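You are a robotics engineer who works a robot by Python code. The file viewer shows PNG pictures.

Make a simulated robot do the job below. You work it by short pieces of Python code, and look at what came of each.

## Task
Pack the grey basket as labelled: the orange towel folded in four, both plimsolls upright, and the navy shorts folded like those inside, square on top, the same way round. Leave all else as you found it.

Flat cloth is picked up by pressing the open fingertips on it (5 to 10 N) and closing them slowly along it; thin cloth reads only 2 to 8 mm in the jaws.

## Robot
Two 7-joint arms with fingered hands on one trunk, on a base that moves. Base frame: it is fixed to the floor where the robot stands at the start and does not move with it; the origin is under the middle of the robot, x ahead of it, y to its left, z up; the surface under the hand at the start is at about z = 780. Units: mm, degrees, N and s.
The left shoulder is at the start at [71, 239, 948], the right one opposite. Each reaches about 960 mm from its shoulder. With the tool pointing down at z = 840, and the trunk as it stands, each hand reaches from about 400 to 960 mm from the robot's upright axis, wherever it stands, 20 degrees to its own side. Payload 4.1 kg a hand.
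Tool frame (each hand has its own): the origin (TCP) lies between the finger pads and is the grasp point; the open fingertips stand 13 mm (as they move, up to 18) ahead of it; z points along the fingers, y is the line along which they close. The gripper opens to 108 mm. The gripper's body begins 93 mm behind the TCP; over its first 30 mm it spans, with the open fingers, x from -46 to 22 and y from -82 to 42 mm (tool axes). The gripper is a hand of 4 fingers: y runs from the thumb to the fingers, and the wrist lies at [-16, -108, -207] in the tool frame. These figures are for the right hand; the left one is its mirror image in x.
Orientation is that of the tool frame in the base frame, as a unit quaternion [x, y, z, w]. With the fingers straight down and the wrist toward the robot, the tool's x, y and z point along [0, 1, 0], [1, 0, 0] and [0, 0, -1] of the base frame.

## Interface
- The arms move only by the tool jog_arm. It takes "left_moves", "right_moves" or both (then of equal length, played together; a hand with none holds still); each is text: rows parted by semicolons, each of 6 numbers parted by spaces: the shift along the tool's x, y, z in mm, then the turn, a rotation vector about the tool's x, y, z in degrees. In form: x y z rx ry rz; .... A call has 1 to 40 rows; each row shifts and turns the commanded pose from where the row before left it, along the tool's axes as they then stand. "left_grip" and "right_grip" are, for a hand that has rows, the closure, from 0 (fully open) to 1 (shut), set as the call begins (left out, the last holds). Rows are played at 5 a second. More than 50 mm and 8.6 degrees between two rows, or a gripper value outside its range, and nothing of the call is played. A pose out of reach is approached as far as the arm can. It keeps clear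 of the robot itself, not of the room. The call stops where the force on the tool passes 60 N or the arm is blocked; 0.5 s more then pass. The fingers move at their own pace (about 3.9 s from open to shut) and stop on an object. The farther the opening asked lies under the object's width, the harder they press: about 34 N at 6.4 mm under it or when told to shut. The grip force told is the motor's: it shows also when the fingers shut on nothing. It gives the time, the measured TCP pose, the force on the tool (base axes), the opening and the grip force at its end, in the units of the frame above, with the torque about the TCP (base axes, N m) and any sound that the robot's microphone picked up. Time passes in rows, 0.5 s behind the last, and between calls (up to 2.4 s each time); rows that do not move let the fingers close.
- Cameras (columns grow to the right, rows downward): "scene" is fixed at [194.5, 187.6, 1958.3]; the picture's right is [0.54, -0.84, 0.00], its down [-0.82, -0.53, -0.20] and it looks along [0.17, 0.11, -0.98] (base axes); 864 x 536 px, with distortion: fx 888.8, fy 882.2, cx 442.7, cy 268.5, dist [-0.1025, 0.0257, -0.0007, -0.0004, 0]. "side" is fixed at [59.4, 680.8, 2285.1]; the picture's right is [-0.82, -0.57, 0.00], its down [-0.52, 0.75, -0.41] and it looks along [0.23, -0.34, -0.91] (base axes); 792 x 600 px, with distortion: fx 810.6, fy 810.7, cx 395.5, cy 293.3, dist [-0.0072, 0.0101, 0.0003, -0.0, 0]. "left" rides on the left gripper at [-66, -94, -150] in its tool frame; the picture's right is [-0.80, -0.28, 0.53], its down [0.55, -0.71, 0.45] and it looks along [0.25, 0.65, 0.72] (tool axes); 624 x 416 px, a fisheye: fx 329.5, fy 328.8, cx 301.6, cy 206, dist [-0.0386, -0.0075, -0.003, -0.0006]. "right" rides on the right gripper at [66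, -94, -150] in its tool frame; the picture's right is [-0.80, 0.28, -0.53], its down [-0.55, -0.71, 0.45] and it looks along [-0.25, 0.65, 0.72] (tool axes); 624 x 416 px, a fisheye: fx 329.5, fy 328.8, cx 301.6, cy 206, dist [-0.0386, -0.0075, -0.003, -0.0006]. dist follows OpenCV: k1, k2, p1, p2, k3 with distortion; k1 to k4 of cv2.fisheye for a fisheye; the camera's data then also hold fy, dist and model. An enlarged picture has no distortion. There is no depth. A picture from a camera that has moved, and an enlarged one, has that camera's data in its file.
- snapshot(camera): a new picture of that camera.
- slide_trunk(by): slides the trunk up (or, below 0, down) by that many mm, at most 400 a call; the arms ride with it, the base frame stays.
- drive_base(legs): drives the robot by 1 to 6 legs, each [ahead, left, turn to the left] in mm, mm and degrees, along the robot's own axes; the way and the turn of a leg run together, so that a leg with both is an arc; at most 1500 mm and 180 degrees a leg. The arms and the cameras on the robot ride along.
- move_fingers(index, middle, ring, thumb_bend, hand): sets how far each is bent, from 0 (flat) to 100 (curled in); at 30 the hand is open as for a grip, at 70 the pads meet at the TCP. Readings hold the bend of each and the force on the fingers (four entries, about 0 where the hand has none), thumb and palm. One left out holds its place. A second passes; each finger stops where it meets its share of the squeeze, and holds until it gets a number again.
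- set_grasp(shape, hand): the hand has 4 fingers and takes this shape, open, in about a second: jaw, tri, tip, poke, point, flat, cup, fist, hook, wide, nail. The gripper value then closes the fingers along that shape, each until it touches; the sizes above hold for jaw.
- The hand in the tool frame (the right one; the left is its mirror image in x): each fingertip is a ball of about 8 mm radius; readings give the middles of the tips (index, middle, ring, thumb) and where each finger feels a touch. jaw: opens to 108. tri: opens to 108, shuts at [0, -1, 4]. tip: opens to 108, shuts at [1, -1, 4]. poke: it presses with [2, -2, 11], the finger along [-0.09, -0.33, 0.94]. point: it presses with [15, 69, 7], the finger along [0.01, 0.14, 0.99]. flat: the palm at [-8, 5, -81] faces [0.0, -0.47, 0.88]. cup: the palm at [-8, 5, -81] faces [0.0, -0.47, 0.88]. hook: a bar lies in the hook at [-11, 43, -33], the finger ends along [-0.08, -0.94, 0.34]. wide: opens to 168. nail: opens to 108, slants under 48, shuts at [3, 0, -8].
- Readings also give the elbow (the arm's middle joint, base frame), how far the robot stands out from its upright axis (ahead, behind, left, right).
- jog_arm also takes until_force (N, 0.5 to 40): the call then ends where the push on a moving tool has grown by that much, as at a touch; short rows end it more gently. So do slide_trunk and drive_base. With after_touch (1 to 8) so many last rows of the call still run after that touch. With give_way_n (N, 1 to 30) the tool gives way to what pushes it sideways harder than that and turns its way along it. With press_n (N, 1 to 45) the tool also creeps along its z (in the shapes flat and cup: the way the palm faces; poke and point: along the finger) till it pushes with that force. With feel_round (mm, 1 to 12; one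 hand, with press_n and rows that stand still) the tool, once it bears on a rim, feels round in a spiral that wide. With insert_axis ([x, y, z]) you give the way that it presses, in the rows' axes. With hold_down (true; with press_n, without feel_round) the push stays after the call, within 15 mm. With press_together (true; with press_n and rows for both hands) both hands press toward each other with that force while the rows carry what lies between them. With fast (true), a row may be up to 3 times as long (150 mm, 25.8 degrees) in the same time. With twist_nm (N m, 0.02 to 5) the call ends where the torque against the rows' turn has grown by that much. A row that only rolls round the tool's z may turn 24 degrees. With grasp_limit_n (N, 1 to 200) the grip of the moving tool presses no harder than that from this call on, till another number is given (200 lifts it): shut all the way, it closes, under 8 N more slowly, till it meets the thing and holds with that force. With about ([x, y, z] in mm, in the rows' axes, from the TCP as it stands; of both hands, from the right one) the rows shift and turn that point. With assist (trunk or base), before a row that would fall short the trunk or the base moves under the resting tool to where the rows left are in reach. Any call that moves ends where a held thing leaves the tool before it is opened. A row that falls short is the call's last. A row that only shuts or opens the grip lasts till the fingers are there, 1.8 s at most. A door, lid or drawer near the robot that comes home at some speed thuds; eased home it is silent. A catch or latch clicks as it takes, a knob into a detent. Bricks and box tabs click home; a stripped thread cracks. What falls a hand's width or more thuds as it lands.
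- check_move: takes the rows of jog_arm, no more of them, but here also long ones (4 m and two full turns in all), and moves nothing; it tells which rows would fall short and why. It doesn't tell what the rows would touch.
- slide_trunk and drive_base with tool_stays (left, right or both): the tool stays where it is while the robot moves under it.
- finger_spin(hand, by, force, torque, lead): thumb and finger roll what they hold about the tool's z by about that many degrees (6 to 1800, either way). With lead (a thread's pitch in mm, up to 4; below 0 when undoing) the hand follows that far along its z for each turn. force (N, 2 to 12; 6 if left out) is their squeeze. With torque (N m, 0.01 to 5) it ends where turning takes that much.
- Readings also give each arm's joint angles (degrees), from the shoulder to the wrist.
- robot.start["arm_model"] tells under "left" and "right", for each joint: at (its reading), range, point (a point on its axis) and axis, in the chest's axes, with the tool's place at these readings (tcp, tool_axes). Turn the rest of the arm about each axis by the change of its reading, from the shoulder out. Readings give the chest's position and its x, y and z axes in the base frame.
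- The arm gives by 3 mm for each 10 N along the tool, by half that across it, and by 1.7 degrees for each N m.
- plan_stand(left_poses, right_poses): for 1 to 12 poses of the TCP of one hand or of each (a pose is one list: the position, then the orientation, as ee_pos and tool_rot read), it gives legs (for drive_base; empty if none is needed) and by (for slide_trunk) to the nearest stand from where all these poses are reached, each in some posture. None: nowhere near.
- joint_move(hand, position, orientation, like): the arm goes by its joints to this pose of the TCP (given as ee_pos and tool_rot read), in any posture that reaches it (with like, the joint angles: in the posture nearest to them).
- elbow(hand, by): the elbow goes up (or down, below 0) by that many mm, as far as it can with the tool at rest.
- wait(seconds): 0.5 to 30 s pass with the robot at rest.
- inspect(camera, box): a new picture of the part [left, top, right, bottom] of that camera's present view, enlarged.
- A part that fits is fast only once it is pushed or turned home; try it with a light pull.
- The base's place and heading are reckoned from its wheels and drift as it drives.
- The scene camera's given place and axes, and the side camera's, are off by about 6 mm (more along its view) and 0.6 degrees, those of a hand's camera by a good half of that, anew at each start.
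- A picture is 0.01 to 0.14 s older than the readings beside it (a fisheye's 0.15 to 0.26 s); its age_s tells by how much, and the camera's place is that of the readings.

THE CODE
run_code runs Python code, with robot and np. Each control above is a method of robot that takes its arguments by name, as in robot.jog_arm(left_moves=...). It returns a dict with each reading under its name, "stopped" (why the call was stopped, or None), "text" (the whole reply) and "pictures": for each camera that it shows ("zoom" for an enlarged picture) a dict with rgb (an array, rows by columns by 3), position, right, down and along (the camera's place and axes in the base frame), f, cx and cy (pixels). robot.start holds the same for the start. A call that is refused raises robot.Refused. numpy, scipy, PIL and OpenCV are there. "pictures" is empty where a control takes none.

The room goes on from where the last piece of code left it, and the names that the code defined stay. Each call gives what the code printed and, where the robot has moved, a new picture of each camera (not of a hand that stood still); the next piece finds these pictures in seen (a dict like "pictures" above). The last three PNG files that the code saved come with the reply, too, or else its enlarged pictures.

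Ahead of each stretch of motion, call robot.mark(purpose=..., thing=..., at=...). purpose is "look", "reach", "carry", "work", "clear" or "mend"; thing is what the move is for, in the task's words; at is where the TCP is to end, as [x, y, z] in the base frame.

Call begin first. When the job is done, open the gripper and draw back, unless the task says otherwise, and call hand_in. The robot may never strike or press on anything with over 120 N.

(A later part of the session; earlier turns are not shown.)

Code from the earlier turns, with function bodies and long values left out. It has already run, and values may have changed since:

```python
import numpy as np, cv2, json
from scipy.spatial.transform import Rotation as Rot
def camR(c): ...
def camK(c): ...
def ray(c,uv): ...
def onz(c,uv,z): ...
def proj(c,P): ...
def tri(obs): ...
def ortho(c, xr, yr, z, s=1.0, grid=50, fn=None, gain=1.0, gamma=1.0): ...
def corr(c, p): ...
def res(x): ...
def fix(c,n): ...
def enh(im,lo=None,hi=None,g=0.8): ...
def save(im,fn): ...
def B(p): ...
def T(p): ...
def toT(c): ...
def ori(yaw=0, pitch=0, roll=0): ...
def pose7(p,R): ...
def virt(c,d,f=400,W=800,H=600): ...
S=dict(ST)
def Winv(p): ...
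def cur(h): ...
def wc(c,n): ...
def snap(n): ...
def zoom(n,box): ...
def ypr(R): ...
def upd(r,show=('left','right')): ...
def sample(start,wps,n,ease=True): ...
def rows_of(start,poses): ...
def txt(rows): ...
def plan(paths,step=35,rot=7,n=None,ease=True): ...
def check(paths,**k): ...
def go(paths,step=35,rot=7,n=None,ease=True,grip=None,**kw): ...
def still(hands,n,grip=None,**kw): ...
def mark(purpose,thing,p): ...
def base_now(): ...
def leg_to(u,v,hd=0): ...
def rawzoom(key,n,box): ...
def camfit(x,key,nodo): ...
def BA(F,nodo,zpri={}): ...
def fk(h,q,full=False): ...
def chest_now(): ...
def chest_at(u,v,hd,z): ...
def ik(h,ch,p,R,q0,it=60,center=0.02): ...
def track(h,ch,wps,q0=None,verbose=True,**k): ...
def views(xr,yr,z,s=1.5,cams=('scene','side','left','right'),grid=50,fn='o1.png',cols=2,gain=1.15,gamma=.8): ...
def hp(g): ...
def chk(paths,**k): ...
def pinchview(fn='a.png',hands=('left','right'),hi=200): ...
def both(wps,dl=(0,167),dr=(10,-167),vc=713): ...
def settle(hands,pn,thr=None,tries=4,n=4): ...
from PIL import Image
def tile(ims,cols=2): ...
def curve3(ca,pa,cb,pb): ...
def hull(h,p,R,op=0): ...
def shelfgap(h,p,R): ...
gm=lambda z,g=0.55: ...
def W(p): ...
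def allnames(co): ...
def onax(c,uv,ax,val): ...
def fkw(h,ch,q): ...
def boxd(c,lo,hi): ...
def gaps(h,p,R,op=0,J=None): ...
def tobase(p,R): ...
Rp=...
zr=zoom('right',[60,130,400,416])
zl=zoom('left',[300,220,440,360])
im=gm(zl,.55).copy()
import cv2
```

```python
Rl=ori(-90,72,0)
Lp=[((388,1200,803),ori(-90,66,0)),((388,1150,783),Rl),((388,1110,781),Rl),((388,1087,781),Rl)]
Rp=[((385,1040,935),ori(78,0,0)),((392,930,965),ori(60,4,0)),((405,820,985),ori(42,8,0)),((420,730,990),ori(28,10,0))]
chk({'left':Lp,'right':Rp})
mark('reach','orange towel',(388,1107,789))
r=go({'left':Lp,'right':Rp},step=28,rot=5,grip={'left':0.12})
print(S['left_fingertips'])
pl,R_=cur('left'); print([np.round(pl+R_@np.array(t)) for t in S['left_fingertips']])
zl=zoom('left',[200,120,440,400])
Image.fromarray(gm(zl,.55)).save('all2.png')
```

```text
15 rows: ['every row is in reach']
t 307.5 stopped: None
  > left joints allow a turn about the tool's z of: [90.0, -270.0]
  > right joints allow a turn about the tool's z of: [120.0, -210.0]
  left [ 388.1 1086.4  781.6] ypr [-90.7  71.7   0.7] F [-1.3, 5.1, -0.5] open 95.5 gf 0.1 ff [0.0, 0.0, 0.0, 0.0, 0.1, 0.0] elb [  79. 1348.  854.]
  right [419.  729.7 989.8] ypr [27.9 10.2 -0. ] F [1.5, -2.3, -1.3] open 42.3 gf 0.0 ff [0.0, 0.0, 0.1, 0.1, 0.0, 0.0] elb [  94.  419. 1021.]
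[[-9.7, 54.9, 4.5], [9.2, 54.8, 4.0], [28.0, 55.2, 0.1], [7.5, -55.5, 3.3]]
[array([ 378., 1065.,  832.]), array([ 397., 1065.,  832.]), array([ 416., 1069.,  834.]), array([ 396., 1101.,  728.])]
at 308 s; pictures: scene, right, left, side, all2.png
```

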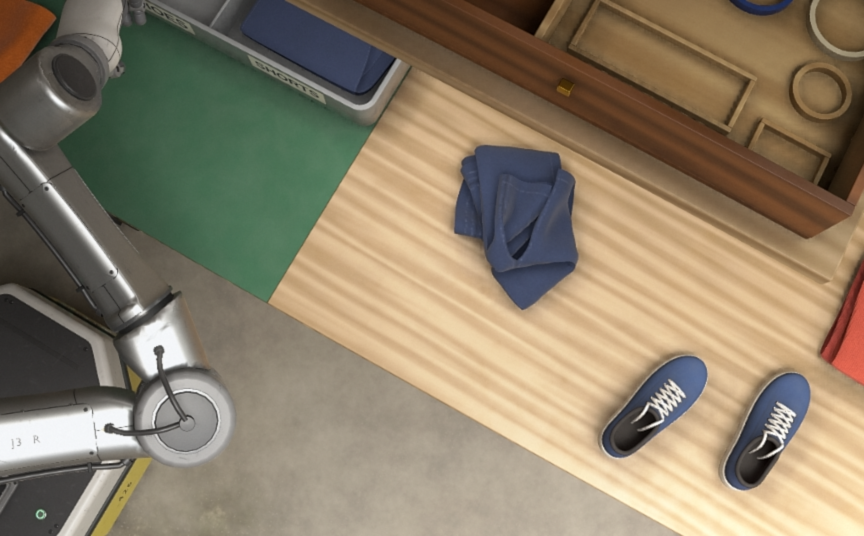

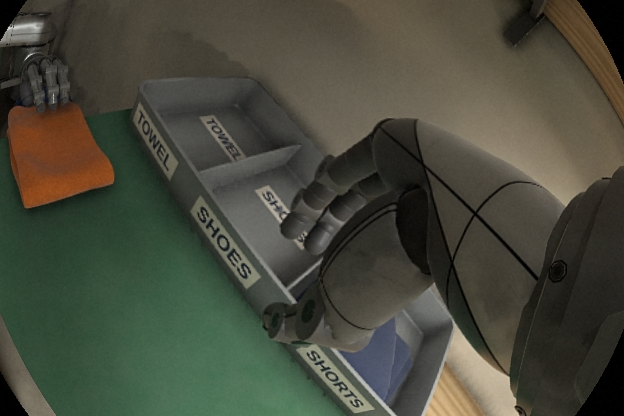

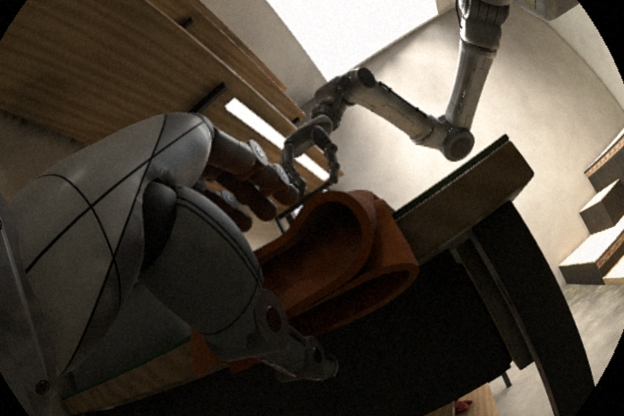

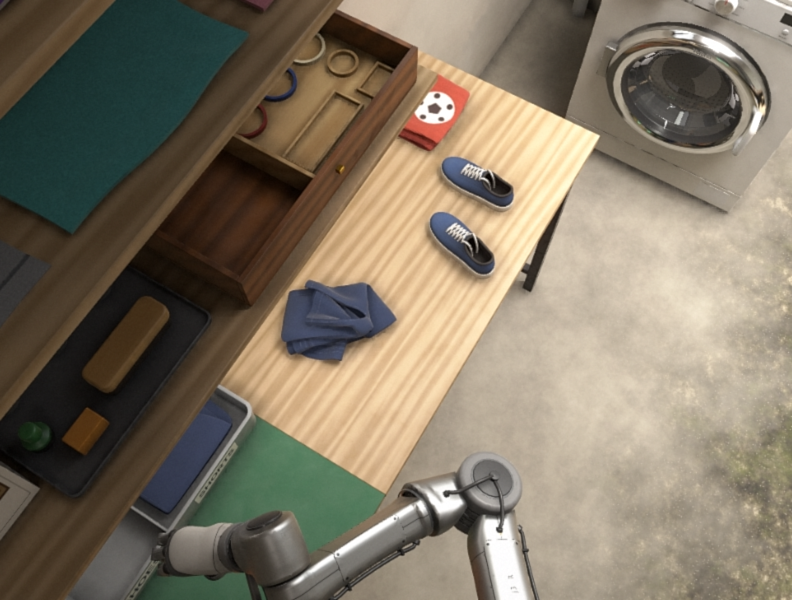

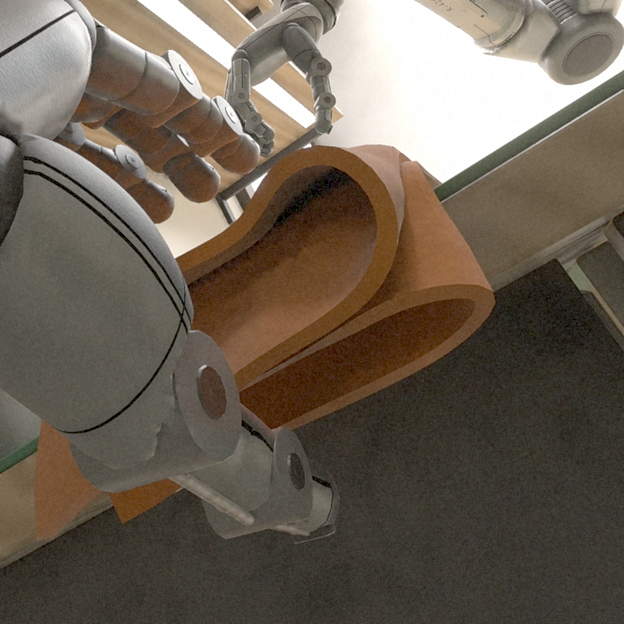

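```python
def rowsfrom(h,poses):
    p,R=cur(h); out=[]
    for q,Q in poses:
        d=R.T@(np.array(q,float)-p); rv=np.degrees(Rot.from_matrix(R.T@Q).as_rotvec())
        out.append(' '.join(f'{x:.2f}' for x in list(d)+list(rv))); p,R=np.array(q,float),Q
    return ';'.join(out)
kr=[0,2,4,6,8,10,12,14,17]
kv=[1086.5,1090.2,1099.9,1109.6,1109.4,1105,1105.8,1107.5,1107.5]
kz=[781.6,789.5,797,803,804,800,794.5,790,790]
_,R_=cur('left')
poses=[((388,np.interp(i,kr,kv),np.interp(i,kr,kz)),R_) for i in range(1,18)]
r=upd(robot.jog_arm(left_moves=rowsfrom('left',poses),left_grip=1.0,grasp_limit_n=18),('left',))
print(S['left_fingertips'])
zl=zoom('left',[200,120,440,400]); zr=zoom('right',[0,30,150,220])
Image.fromarray(tile([gm(zl,.55),gm(zr,.7)])).save('all2.png')
```

```text
t 311.4 stopped: None
  > left joints allow a turn about the tool's z of: [90.0, -270.0]
  left [ 387.8 1106.8  790.8] ypr [-90.1  72.1   0.1] F [-0.4, 5.8, 7.1] open 0.0 gf 18.2 ff [0.0, 0.0, 0.0, 0.1, 0.0, 0.0] elb [  74. 1350.  852.]
[[-8.9, 3.9, 5.6], [9.9, 6.1, 5.7], [27.4, 3.2, 0.7], [1.5, -19.0, 4.0]]
at 312 s; pictures: scene, left, side, all2.png
```

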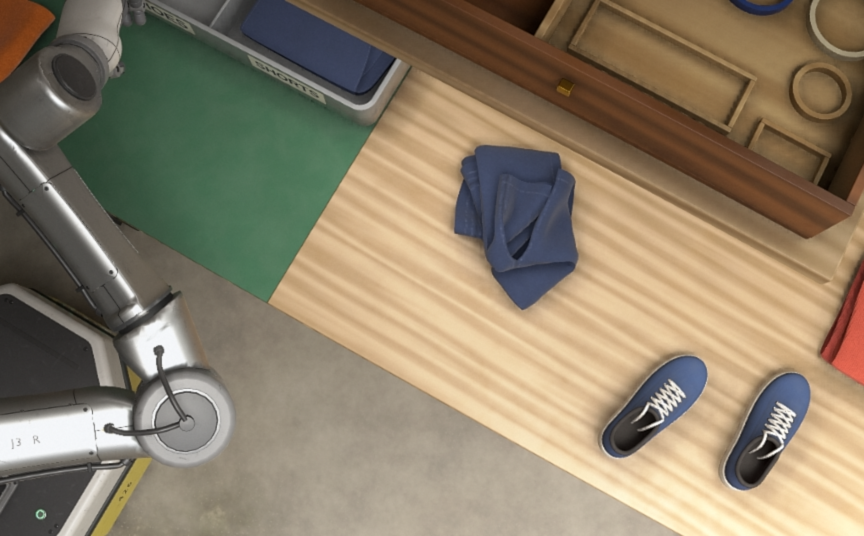

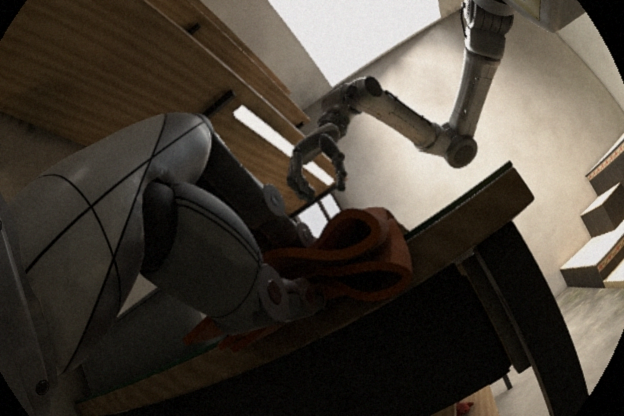

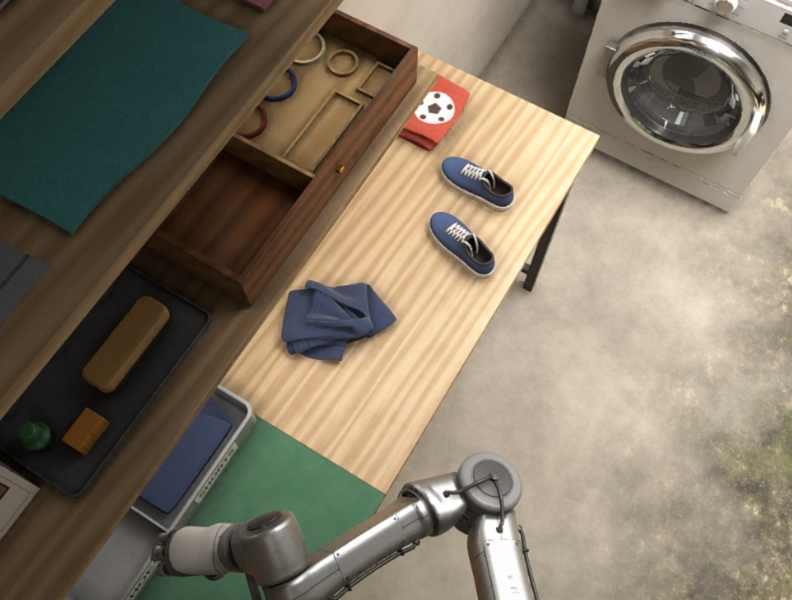

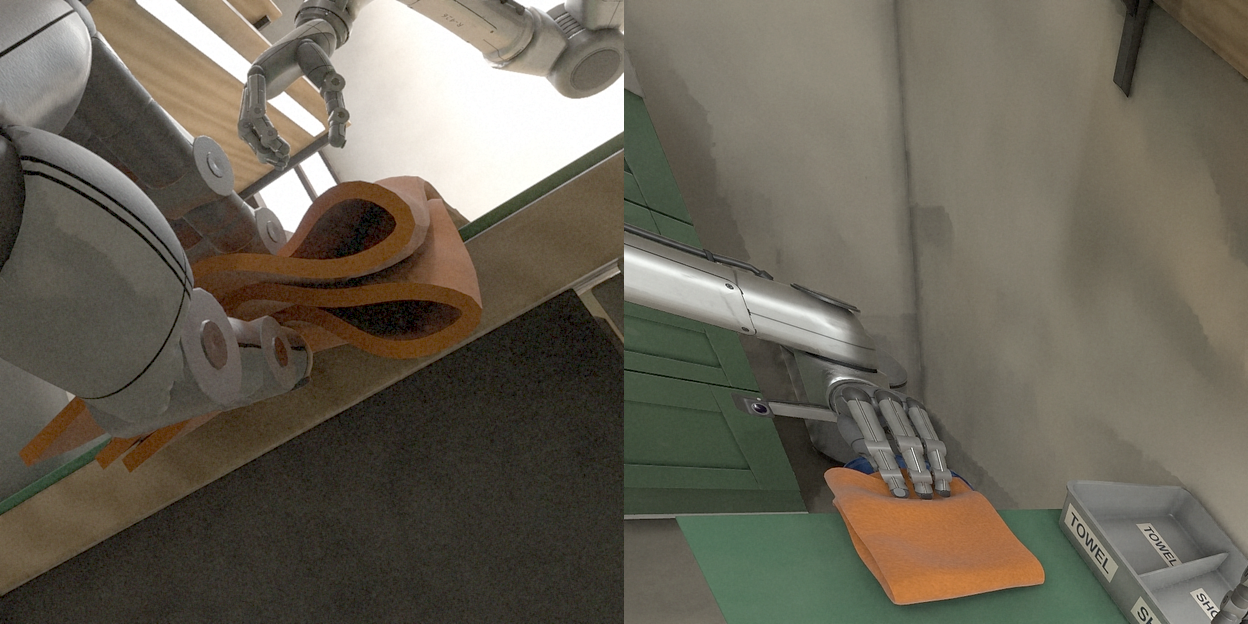

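```python
Lp=[((388,1098,825),ori(-90,64,0)),((390,1065,895),ori(-88,50,0)),((402,1022,975),ori(-72,40,0)),((452,996,1030),ori(-42,36,0)),((545,982,1050),ori(-14,36,0)),((640,978,1038),ori(0,36,0)),((712,978,1000),ori(0,38,0))]
chk({'left':Lp}); print([gaps('left',p,R) for p,R in Lp])
mark('carry','orange towel',(606,978,835))
r=go({'left':Lp},step=22,rot=5)
zl=zoom('left',[200,130,560,416]); zr=zoom('right',[100,0,400,240])
Image.fromarray(tile([gm(zl,.55),gm(zr,.6)])).save('all2.png')
```

```text
25 rows: ['every row is in reach']
[{'table': 26, 'basket': 94, 'shelf': 399, 'wall': 325}, {'table': 95, 'basket': 103, 'shelf': 299, 'wall': 331}, {'table': 176, 'basket': 143, 'shelf': 196, 'wall': 339}, {'table': 231, 'basket': 170, 'shelf': 158, 'wall': 297}, {'table': 251, 'basket': 174, 'shelf': 119, 'wall': 220}, {'table': 239, 'basket': 162, 'shelf': 100, 'wall': 133}, {'table': 201, 'basket': 124, 'shelf': 144, 'wall': 61}]
t 319.7 stopped: None
  > left joints allow a turn about the tool's z of: [60.0, -60.0]
  left [712.4 978.4 999.1] ypr [ 0.  37.8  0.2] F [-0.1, 1.3, 2.4] open 0.0 gf 17.7 ff [0.0, 0.1, 0.0, 0.0, 0.0, 0.1] elb [ 234. 1183.  998.]
at 320 s; pictures: scene, left, side, all2.png
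```

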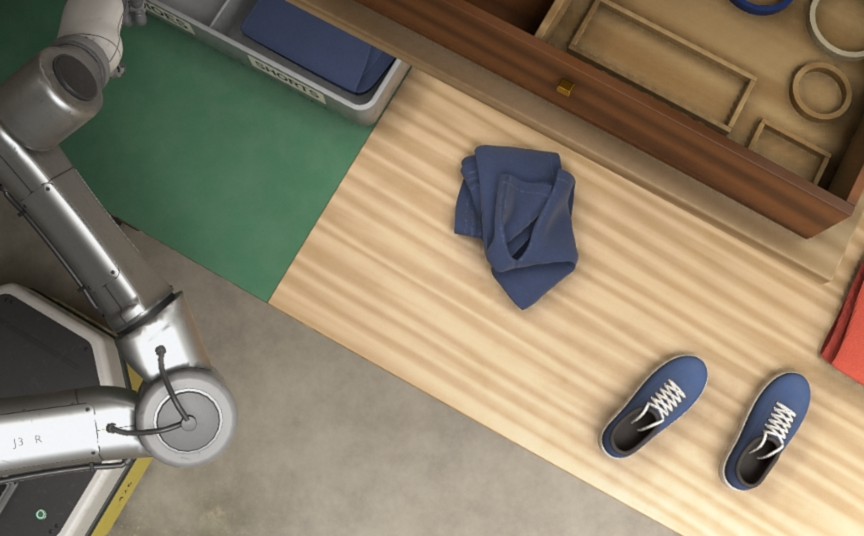

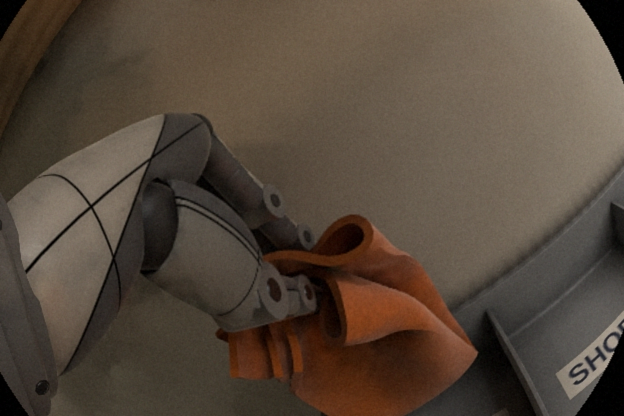

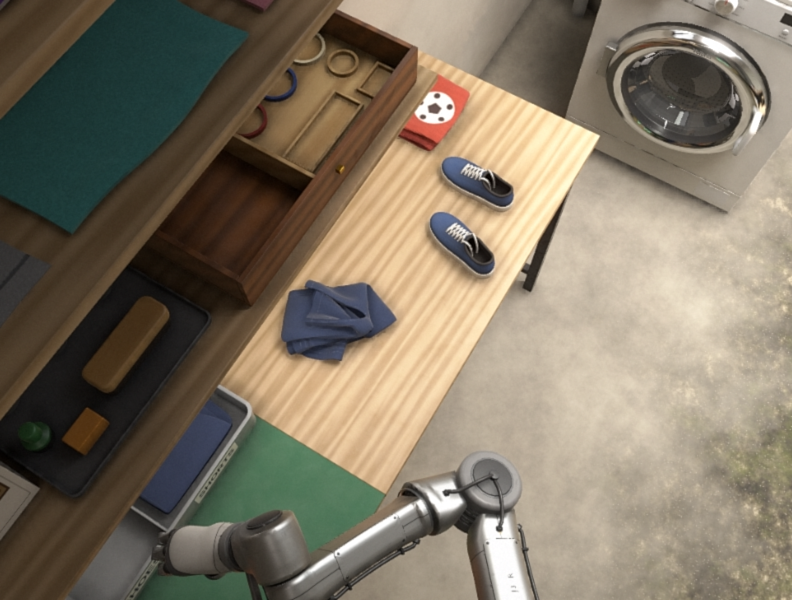

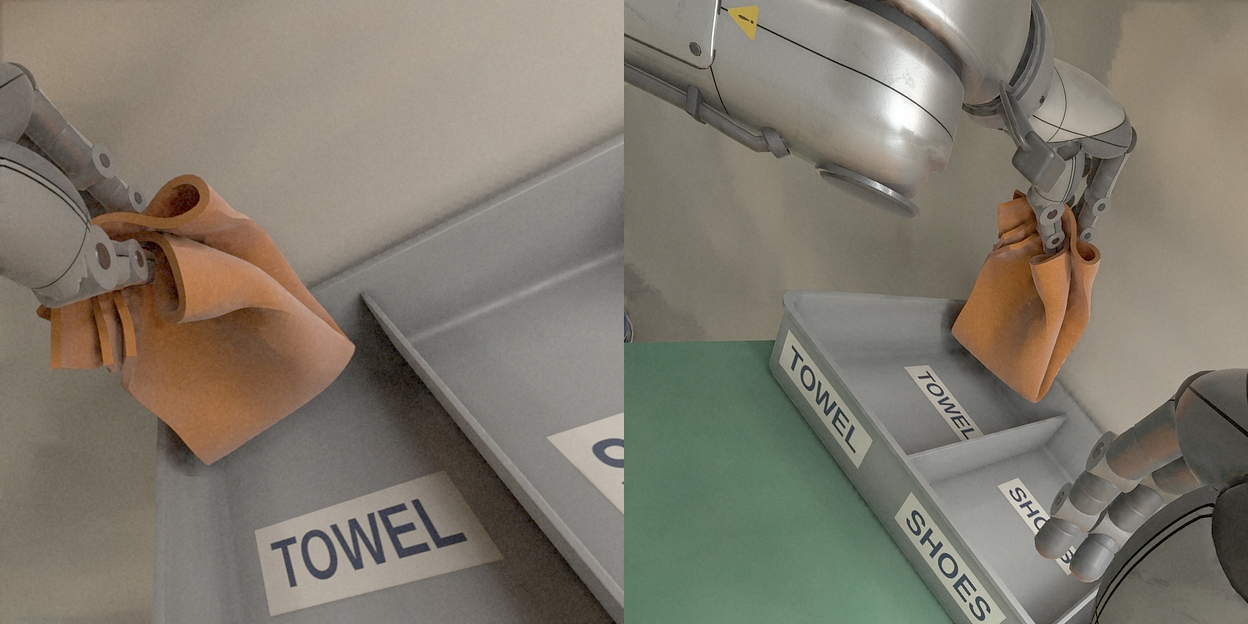

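```python
print(tri([(zl,(354,347)),(zr,(413,402))]),tri([(zl,(209,464)),(zr,(329,331))]))
print('divider far top',tri([(zl,(362,293)),(zr,(440,417))]))
print('label corners',tri([(zl,(255,530)),(zr,(297,365))]),tri([(zl,(270,616)),(zr,(281,367))]))
for px in [(157,430),(156,600)]: print('left rim',onz(zl,px,858))
for px in [(380,315),(500,480),(600,600)]: print('div',onz(zl,px,845))
for px in [(225,490),(235,600)]: print('floor left',onz(zl,px,788))
```

```text
(array([738. , 917.6, 847.4]), [0.2, 0.2]) (array([ 708.8, 1034.4,  840.5]), [1.3, 1.3])
divider far top (array([777.4, 893.5, 841.2]), [2.1, 2.1])
label corners (array([ 702.9, 1041.1,  780.2]), [4.8, 4.8]) (array([ 663.6, 1033.4,  791.1]), [0.7, 0.7])
left rim [ 729.7 1062.5  858. ]
left rim [ 648.4 1059.8  858. ]
div [753.5 892.8 845. ]
div [661.4 898.2 845. ]
div [628.6 897.1 845. ]
floor left [ 727.6 1051.3  788. ]
floor left [ 674.2 1054.1  788. ]
at 320 s; pictures: none, as the robot has not moved
```

```python
pl,R_=cur('left')
for a,b in [((139,258),(428,243)),((102,255),(427,213)),((137,199),(462,236)),((103,159),(475,207))]:
    t=tri([(zl,a),(zr,b)]); print(t[1],R_.T@(t[0]-pl))
# open-hand joints from the right hand's own camera (disc faces at x=+12)
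pr,Rr=cur('right'); cr=snap('right')
def ontool(c,uv,p,R,x):
    o=np.array(c['position'],float); d=onz(c,uv,o[2]-100)-o
    o2=R.T@(o-p); d2=R.T@d; return o2+d2*(x-o2[0])/d2[0]
print(S['right_opening'],[ontool(cr,px,pr,Rr,12) for px in [(273,322),(308,313)]],[ontool(cr,px,pr,Rr,0) for px in [(280,343),(320,351),(360,350),(375,330)]])
```

```text
[1.7, 1.7] [ -8.2 -27.1 -20.2]
[0.6, 0.6] [-19.4 -44.7 -68.5]
[0.2, 0.2] [-18.2   0.8 -21.2]
[0.1, 0.1] [-22.1   4.4 -52.3]
42.3 [array([ 12. , -44.1, -24.6]), array([ 12. , -45.6, -53.4])] [array([  0. , -47.9, -12.9]), array([  0. , -56. , -49.5]), array([  0. , -58.6, -73. ]), array([  0. , -52.3, -78.3])]
at 322 s; pictures: none, as the robot has not moved
```

```python
Lp=[((738,978,975),ori(-8,38,0)),((738,978,948),ori(-10,38,0)),((716,978,924),ori(-8,37,0)),((680,978,892),ori(-5,34,0)),((642,978,864),ori(-2,30,0)),((615,978,846),ori(0,26,0))]
chk({'left':Lp})
r=go({'left':Lp},step=13,rot=4)
zl=zoom('left',[200,130,560,416]); zr=zoom('right',[100,30,340,240])
Image.fromarray(tile([gm(zl,.55),gm(zr,.6)])).save('all2.png')
ortho(zl,(520,800),(880,1090),805,s=3,grid=20,fn='o1.png',gain=1.2,gamma=0.6);
```

```text
9 rows: ['every row is in reach']
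t 328.4 stopped: None
  > left joints allow a turn about the tool's z of: [120.0, -90.0]
  left [615.6 978.6 845.3] ypr [ 0.2 26.  -0.2] F [1.2, -0.1, 2.8] open 0.0 gf 18.0 ff [0.1, 0.0, 0.0, 0.1, 0.0, 0.1] elb [ 177. 1212.  903.]
at 328 s; pictures: scene, left, side, all2.png, o1.png
```

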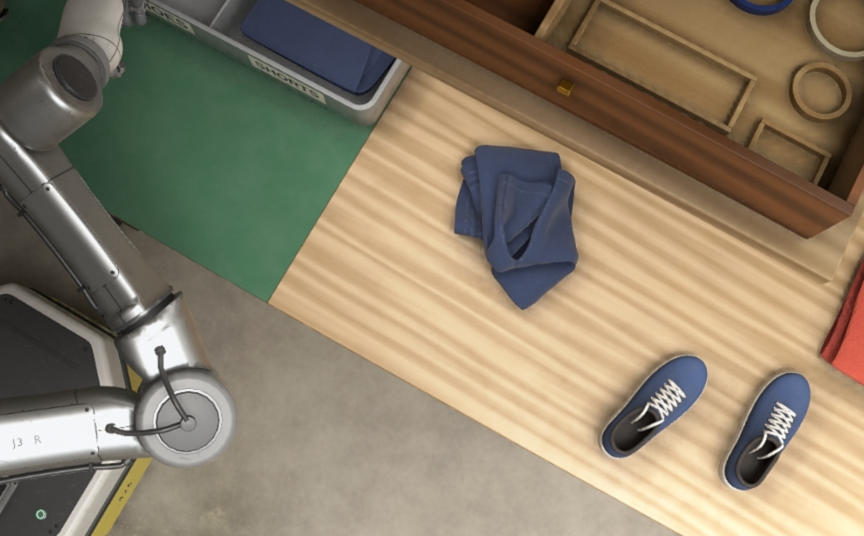

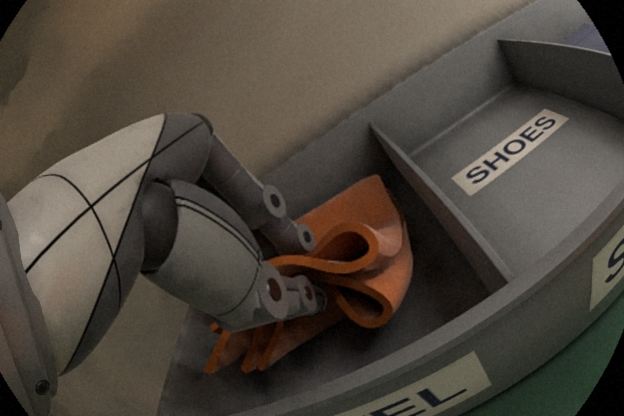

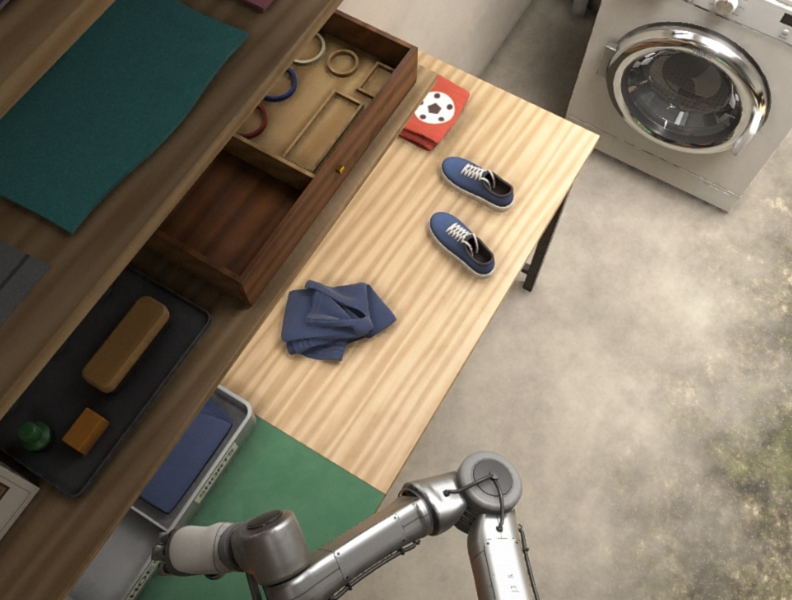

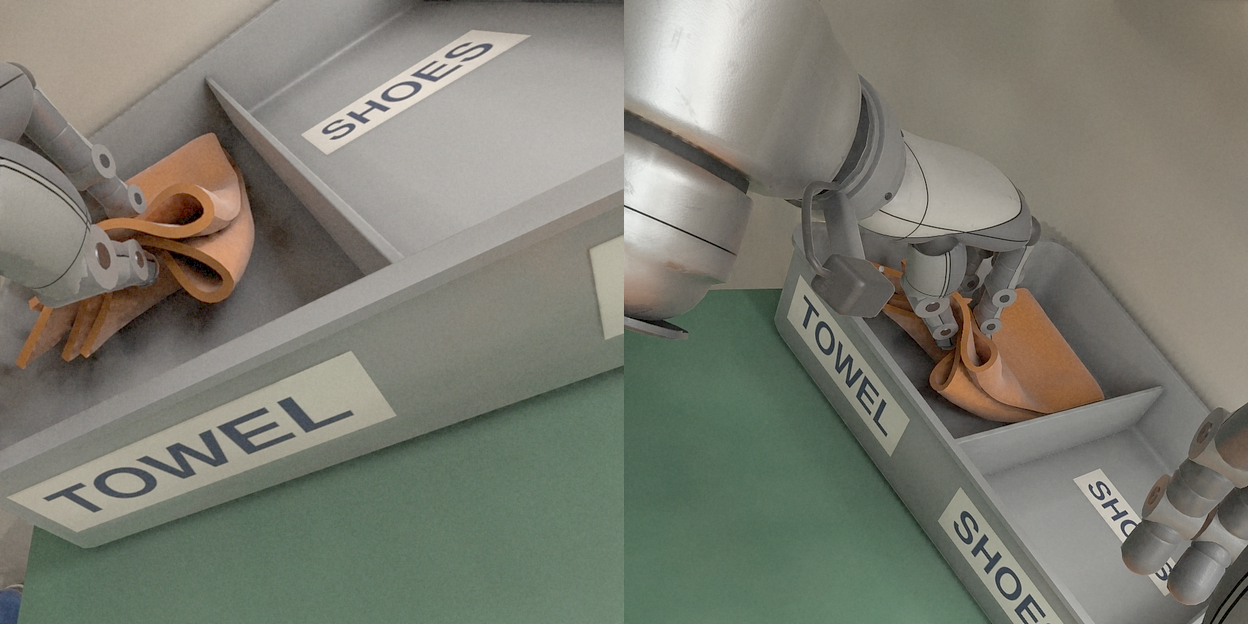

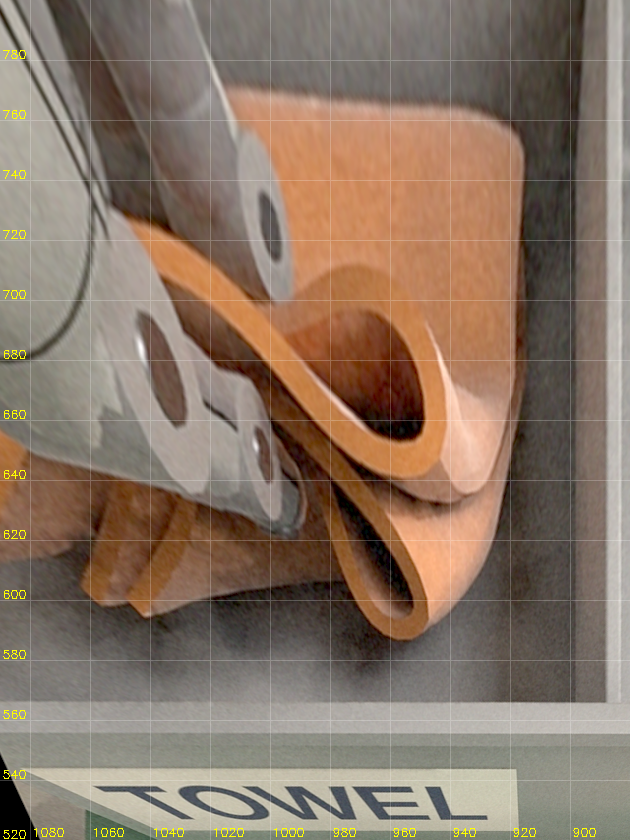

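```python
mark('clear','orange towel',(520,1000,985))
r=still(['left'],4,grip=0.6)
Lp=[((603,978.5,872),ori(0,26,0)),((586,980,912),ori(0,22,0)),((555,990,965),ori(0,12,0))]
r=go({'left':Lp},step=12,rot=4)
zl=zoom('left',[200,80,520,416]); zr=zoom('right',[100,30,340,240])
Image.fromarray(tile([gm(zl,.55),gm(zr,.6)])).save('all2.png')
ortho(zl,(520,800),(880,1090),808,s=3,grid=20,fn='o1.png',gain=1.2,gamma=0.6);
```

```text
t 329.9 stopped: None
  > left joints allow a turn about the tool's z of: [120.0, -90.0]
  left [615.4 978.6 845.3] ypr [ 0.3 26.1 -0.3] F [1.2, -0.1, 3.1] open 44.0 gf 0.1 ff [0.0, 0.0, 0.0, 0.0, 0.0, 0.0] elb [ 177. 1212.  903.]
t 333.2 stopped: None
  > left joints allow a turn about the tool's z of: [130.0, -80.0]
  left [554.5 989.6 965.7] ypr [-0.3 12.1  0.1] F [-0.8, 2.5, 1.0] open 44.0 gf 0.1 ff [0.0, 0.1, 0.0, 0.1, 0.0, 0.0] elb [ 213. 1219.  959.]
at 333 s; pictures: scene, left, side, all2.png, o1.png
```

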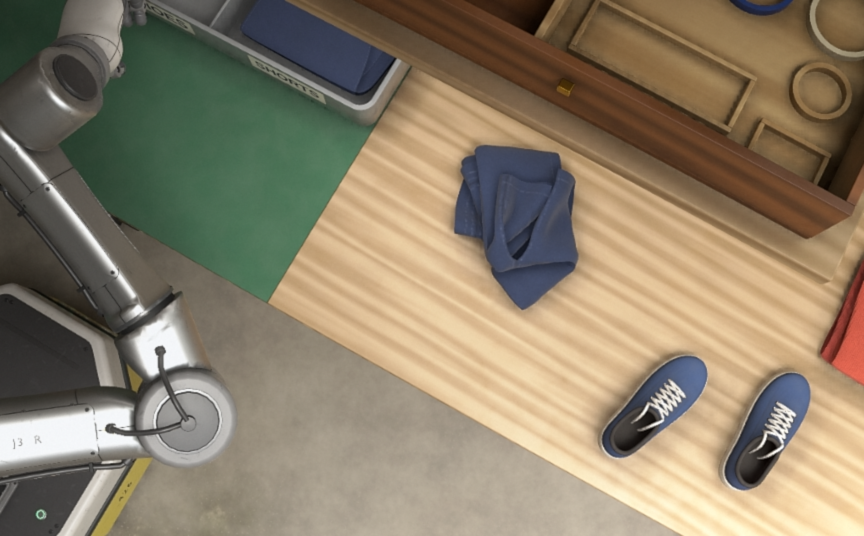

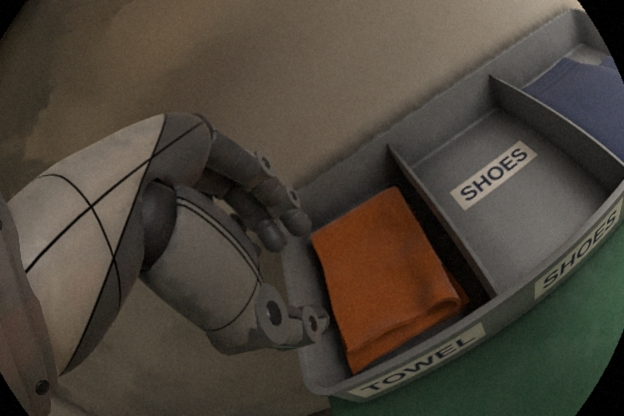

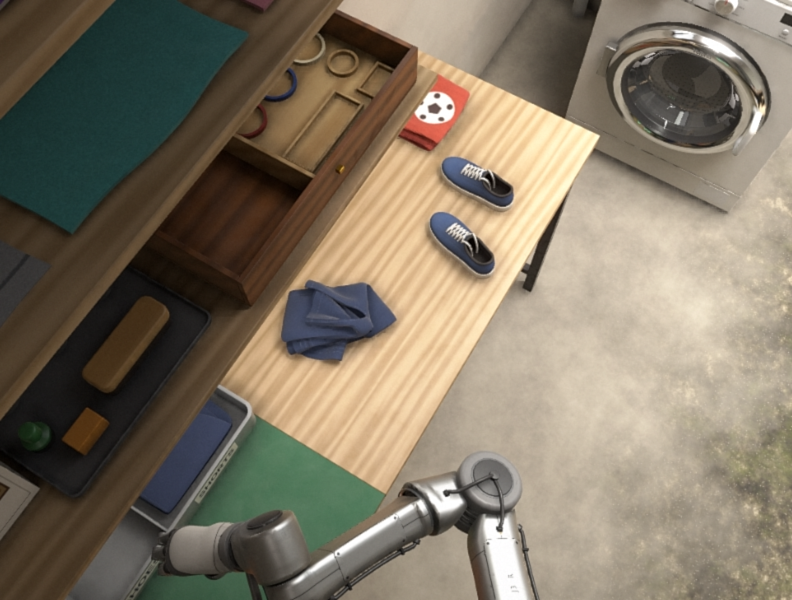

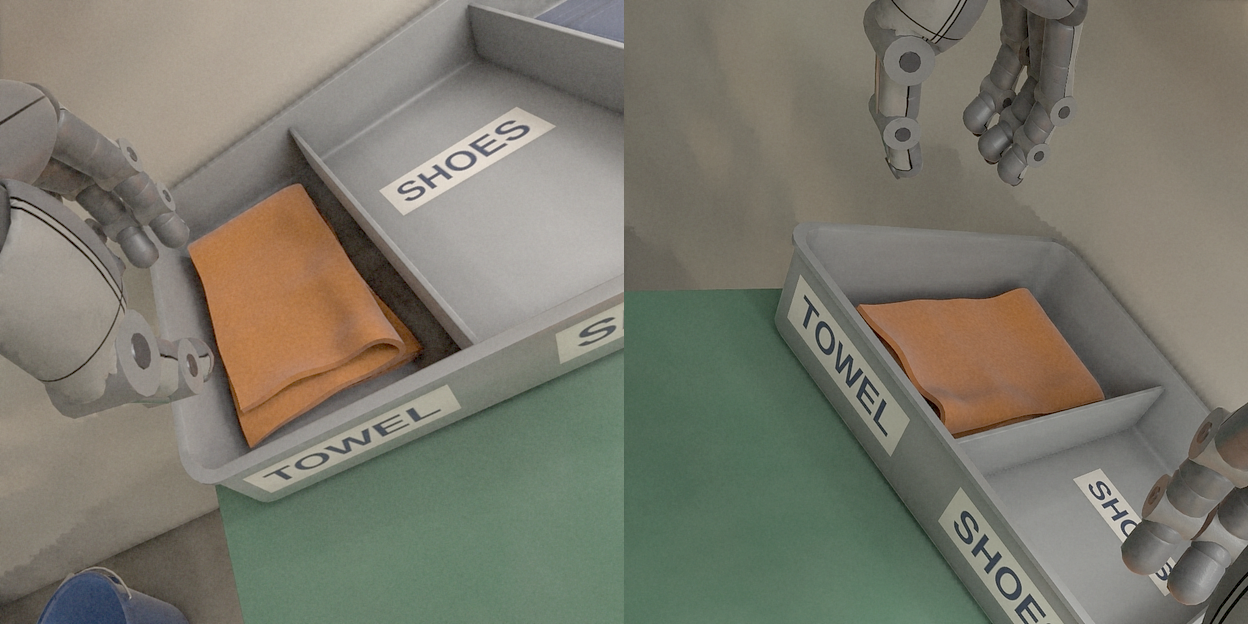

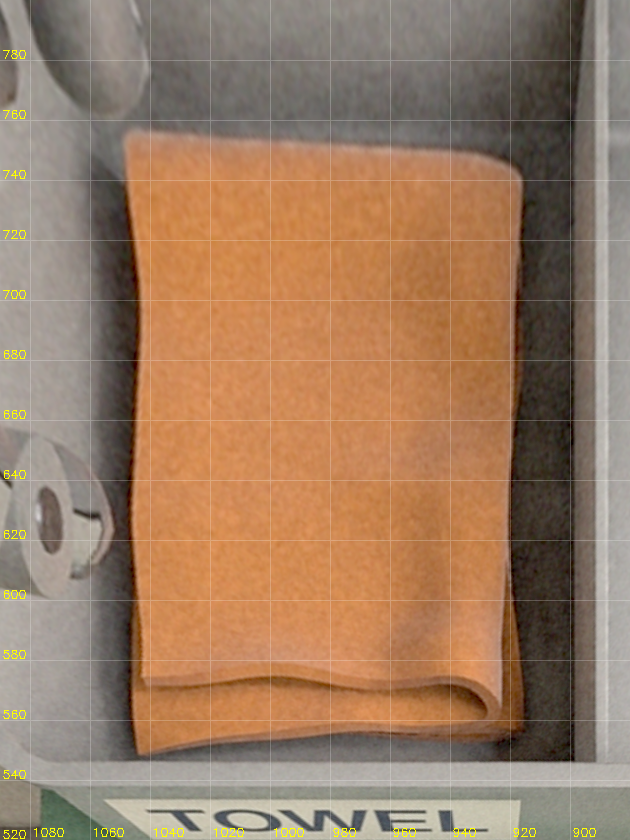

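```python
zs=zoom('scene',[585,335,830,500]); zd=zoom('side',[415,140,530,290])
a=ortho(zs,(280,540),(-260,10),800,s=3,grid=20,fn='o1.png'); b=ortho(zd,(280,540),(-260,10),800,s=3,grid=20,fn='o2.png')
Image.fromarray(tile([np.array(Image.open('o1.png').convert('RGB')),np.array(Image.open('o2.png').convert('RGB'))])).save('o1.png')
z1=zoom('scene',[590,345,720,470]); z2=zoom('side',[420,205,505,285])
Image.fromarray(tile([z1['rgb'],z2['rgb']])).save('o2.png')
print(zs['position'],zd['position'])
```

```text
[ 204.7  176.1 1957.8] [  95.4  676.2 2284.5]
at 333 s; pictures: o1.png, o2.png
```

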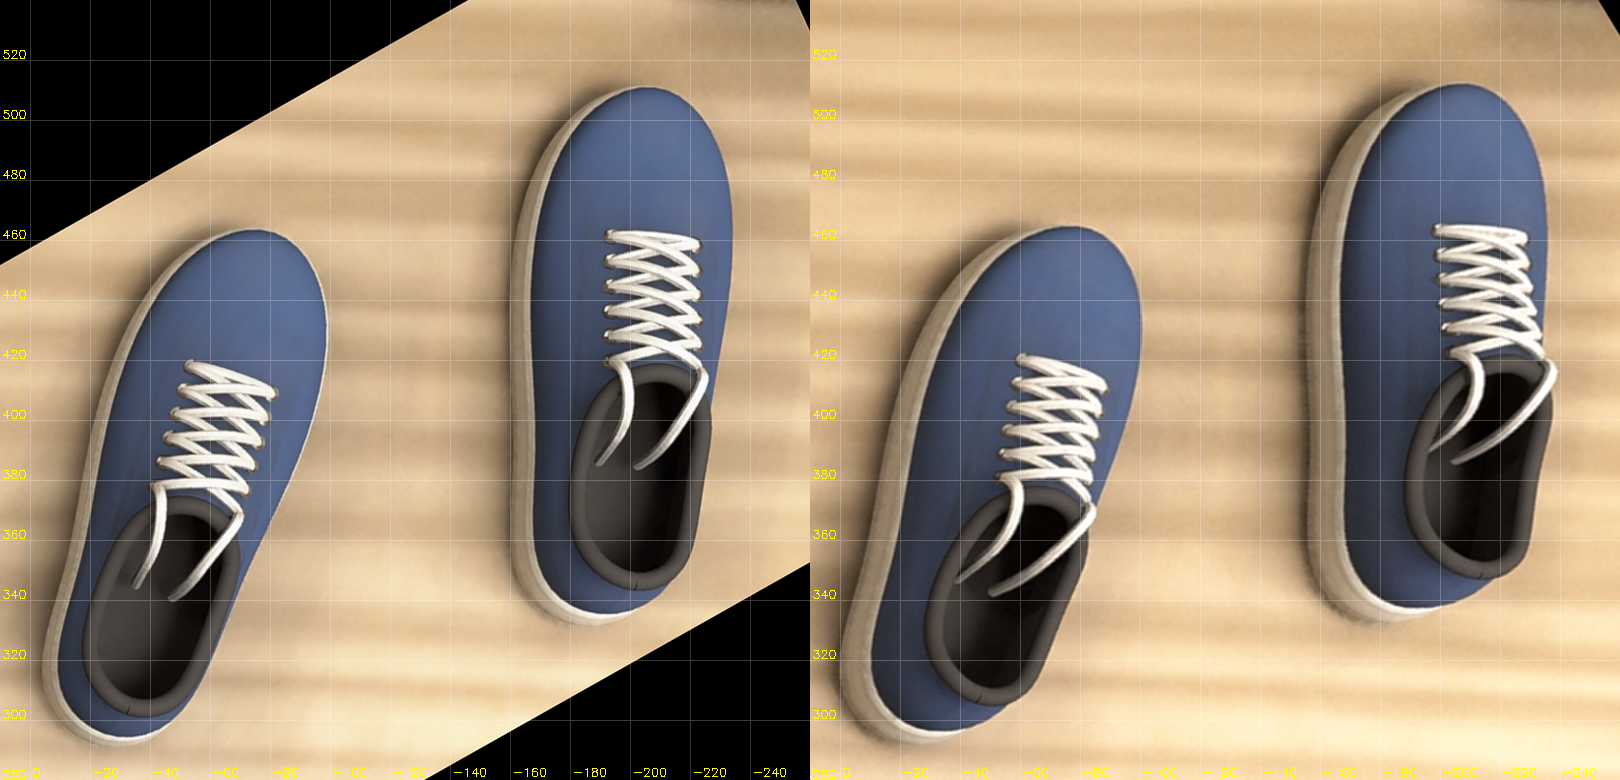

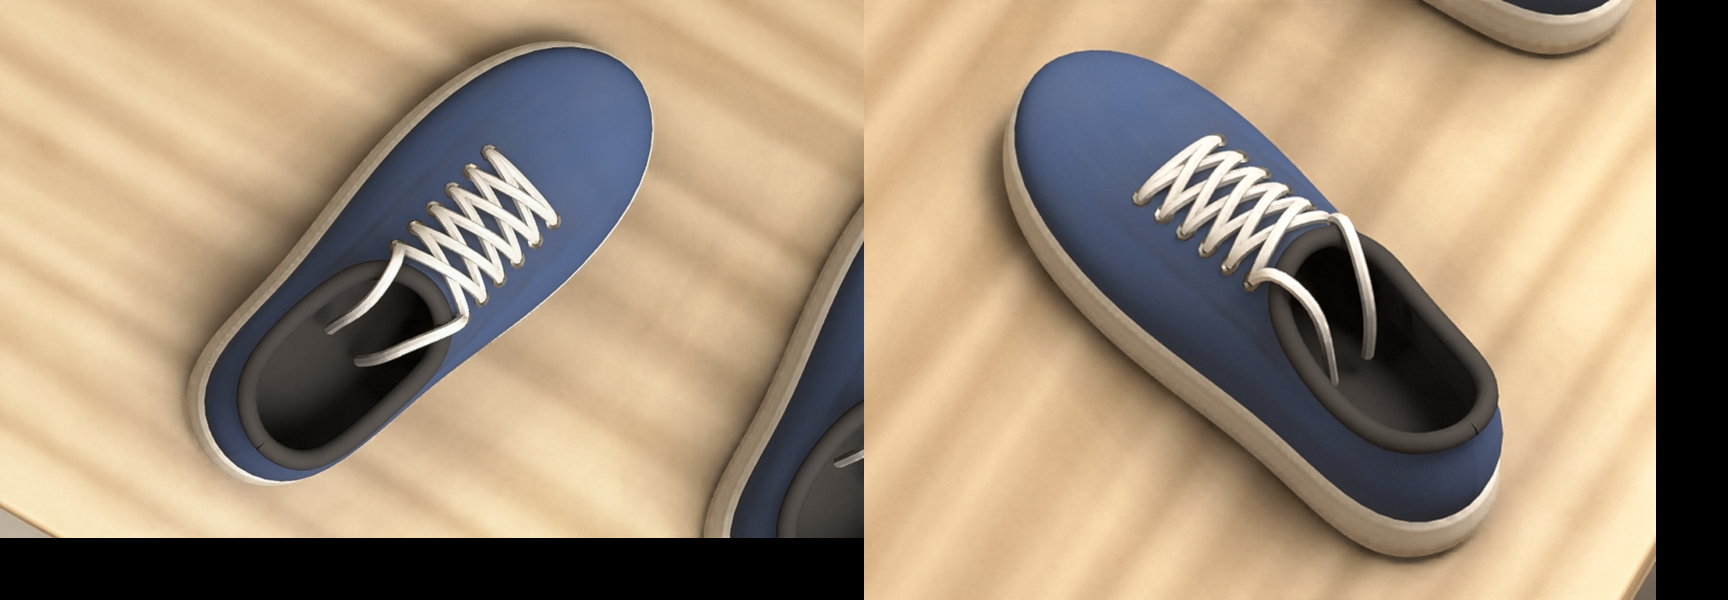

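```python
z3=zoom('scene',[705,360,825,500]); z4=zoom('side',[432,145,522,220])
SH={}
mark('reach','plimsolls',(358,-43,822))
print(leg_to(-130,-100,0))
r=upd(robot.drive_base(legs=[leg_to(-130,-100,0)]))
print(base_now())
views((230,620),(-330,120),780,s=1.7,cams=('scene','side','left','right'));
```

```text
[86.4, -1047.6, 0.09]
t 338.7 stopped: None
  left [635.5 -54.3 965.2] ypr [-1.3 12.1  0.1] F [-0.5, 0.9, 1.5] open 44.0 gf 0.0 ff [0.0, 0.0, 0.0, 0.0, 0.0, 0.0] elb [298. 180. 959.]
  right [ 495.4 -312.4  990.2] ypr [26.9 10.2 -0. ] F [1.2, -1.4, -2.5] open 42.3 gf 0.1 ff [0.1, 0.1, 0.0, 0.0, 0.0, 0.1] elb [ 166. -618. 1022.]
(np.float64(-130.56872089037336), np.float64(-84.76656426266177), np.float64(-0.9869348692905119))
at 339 s; pictures: scene, right, left, side, o1.png
```

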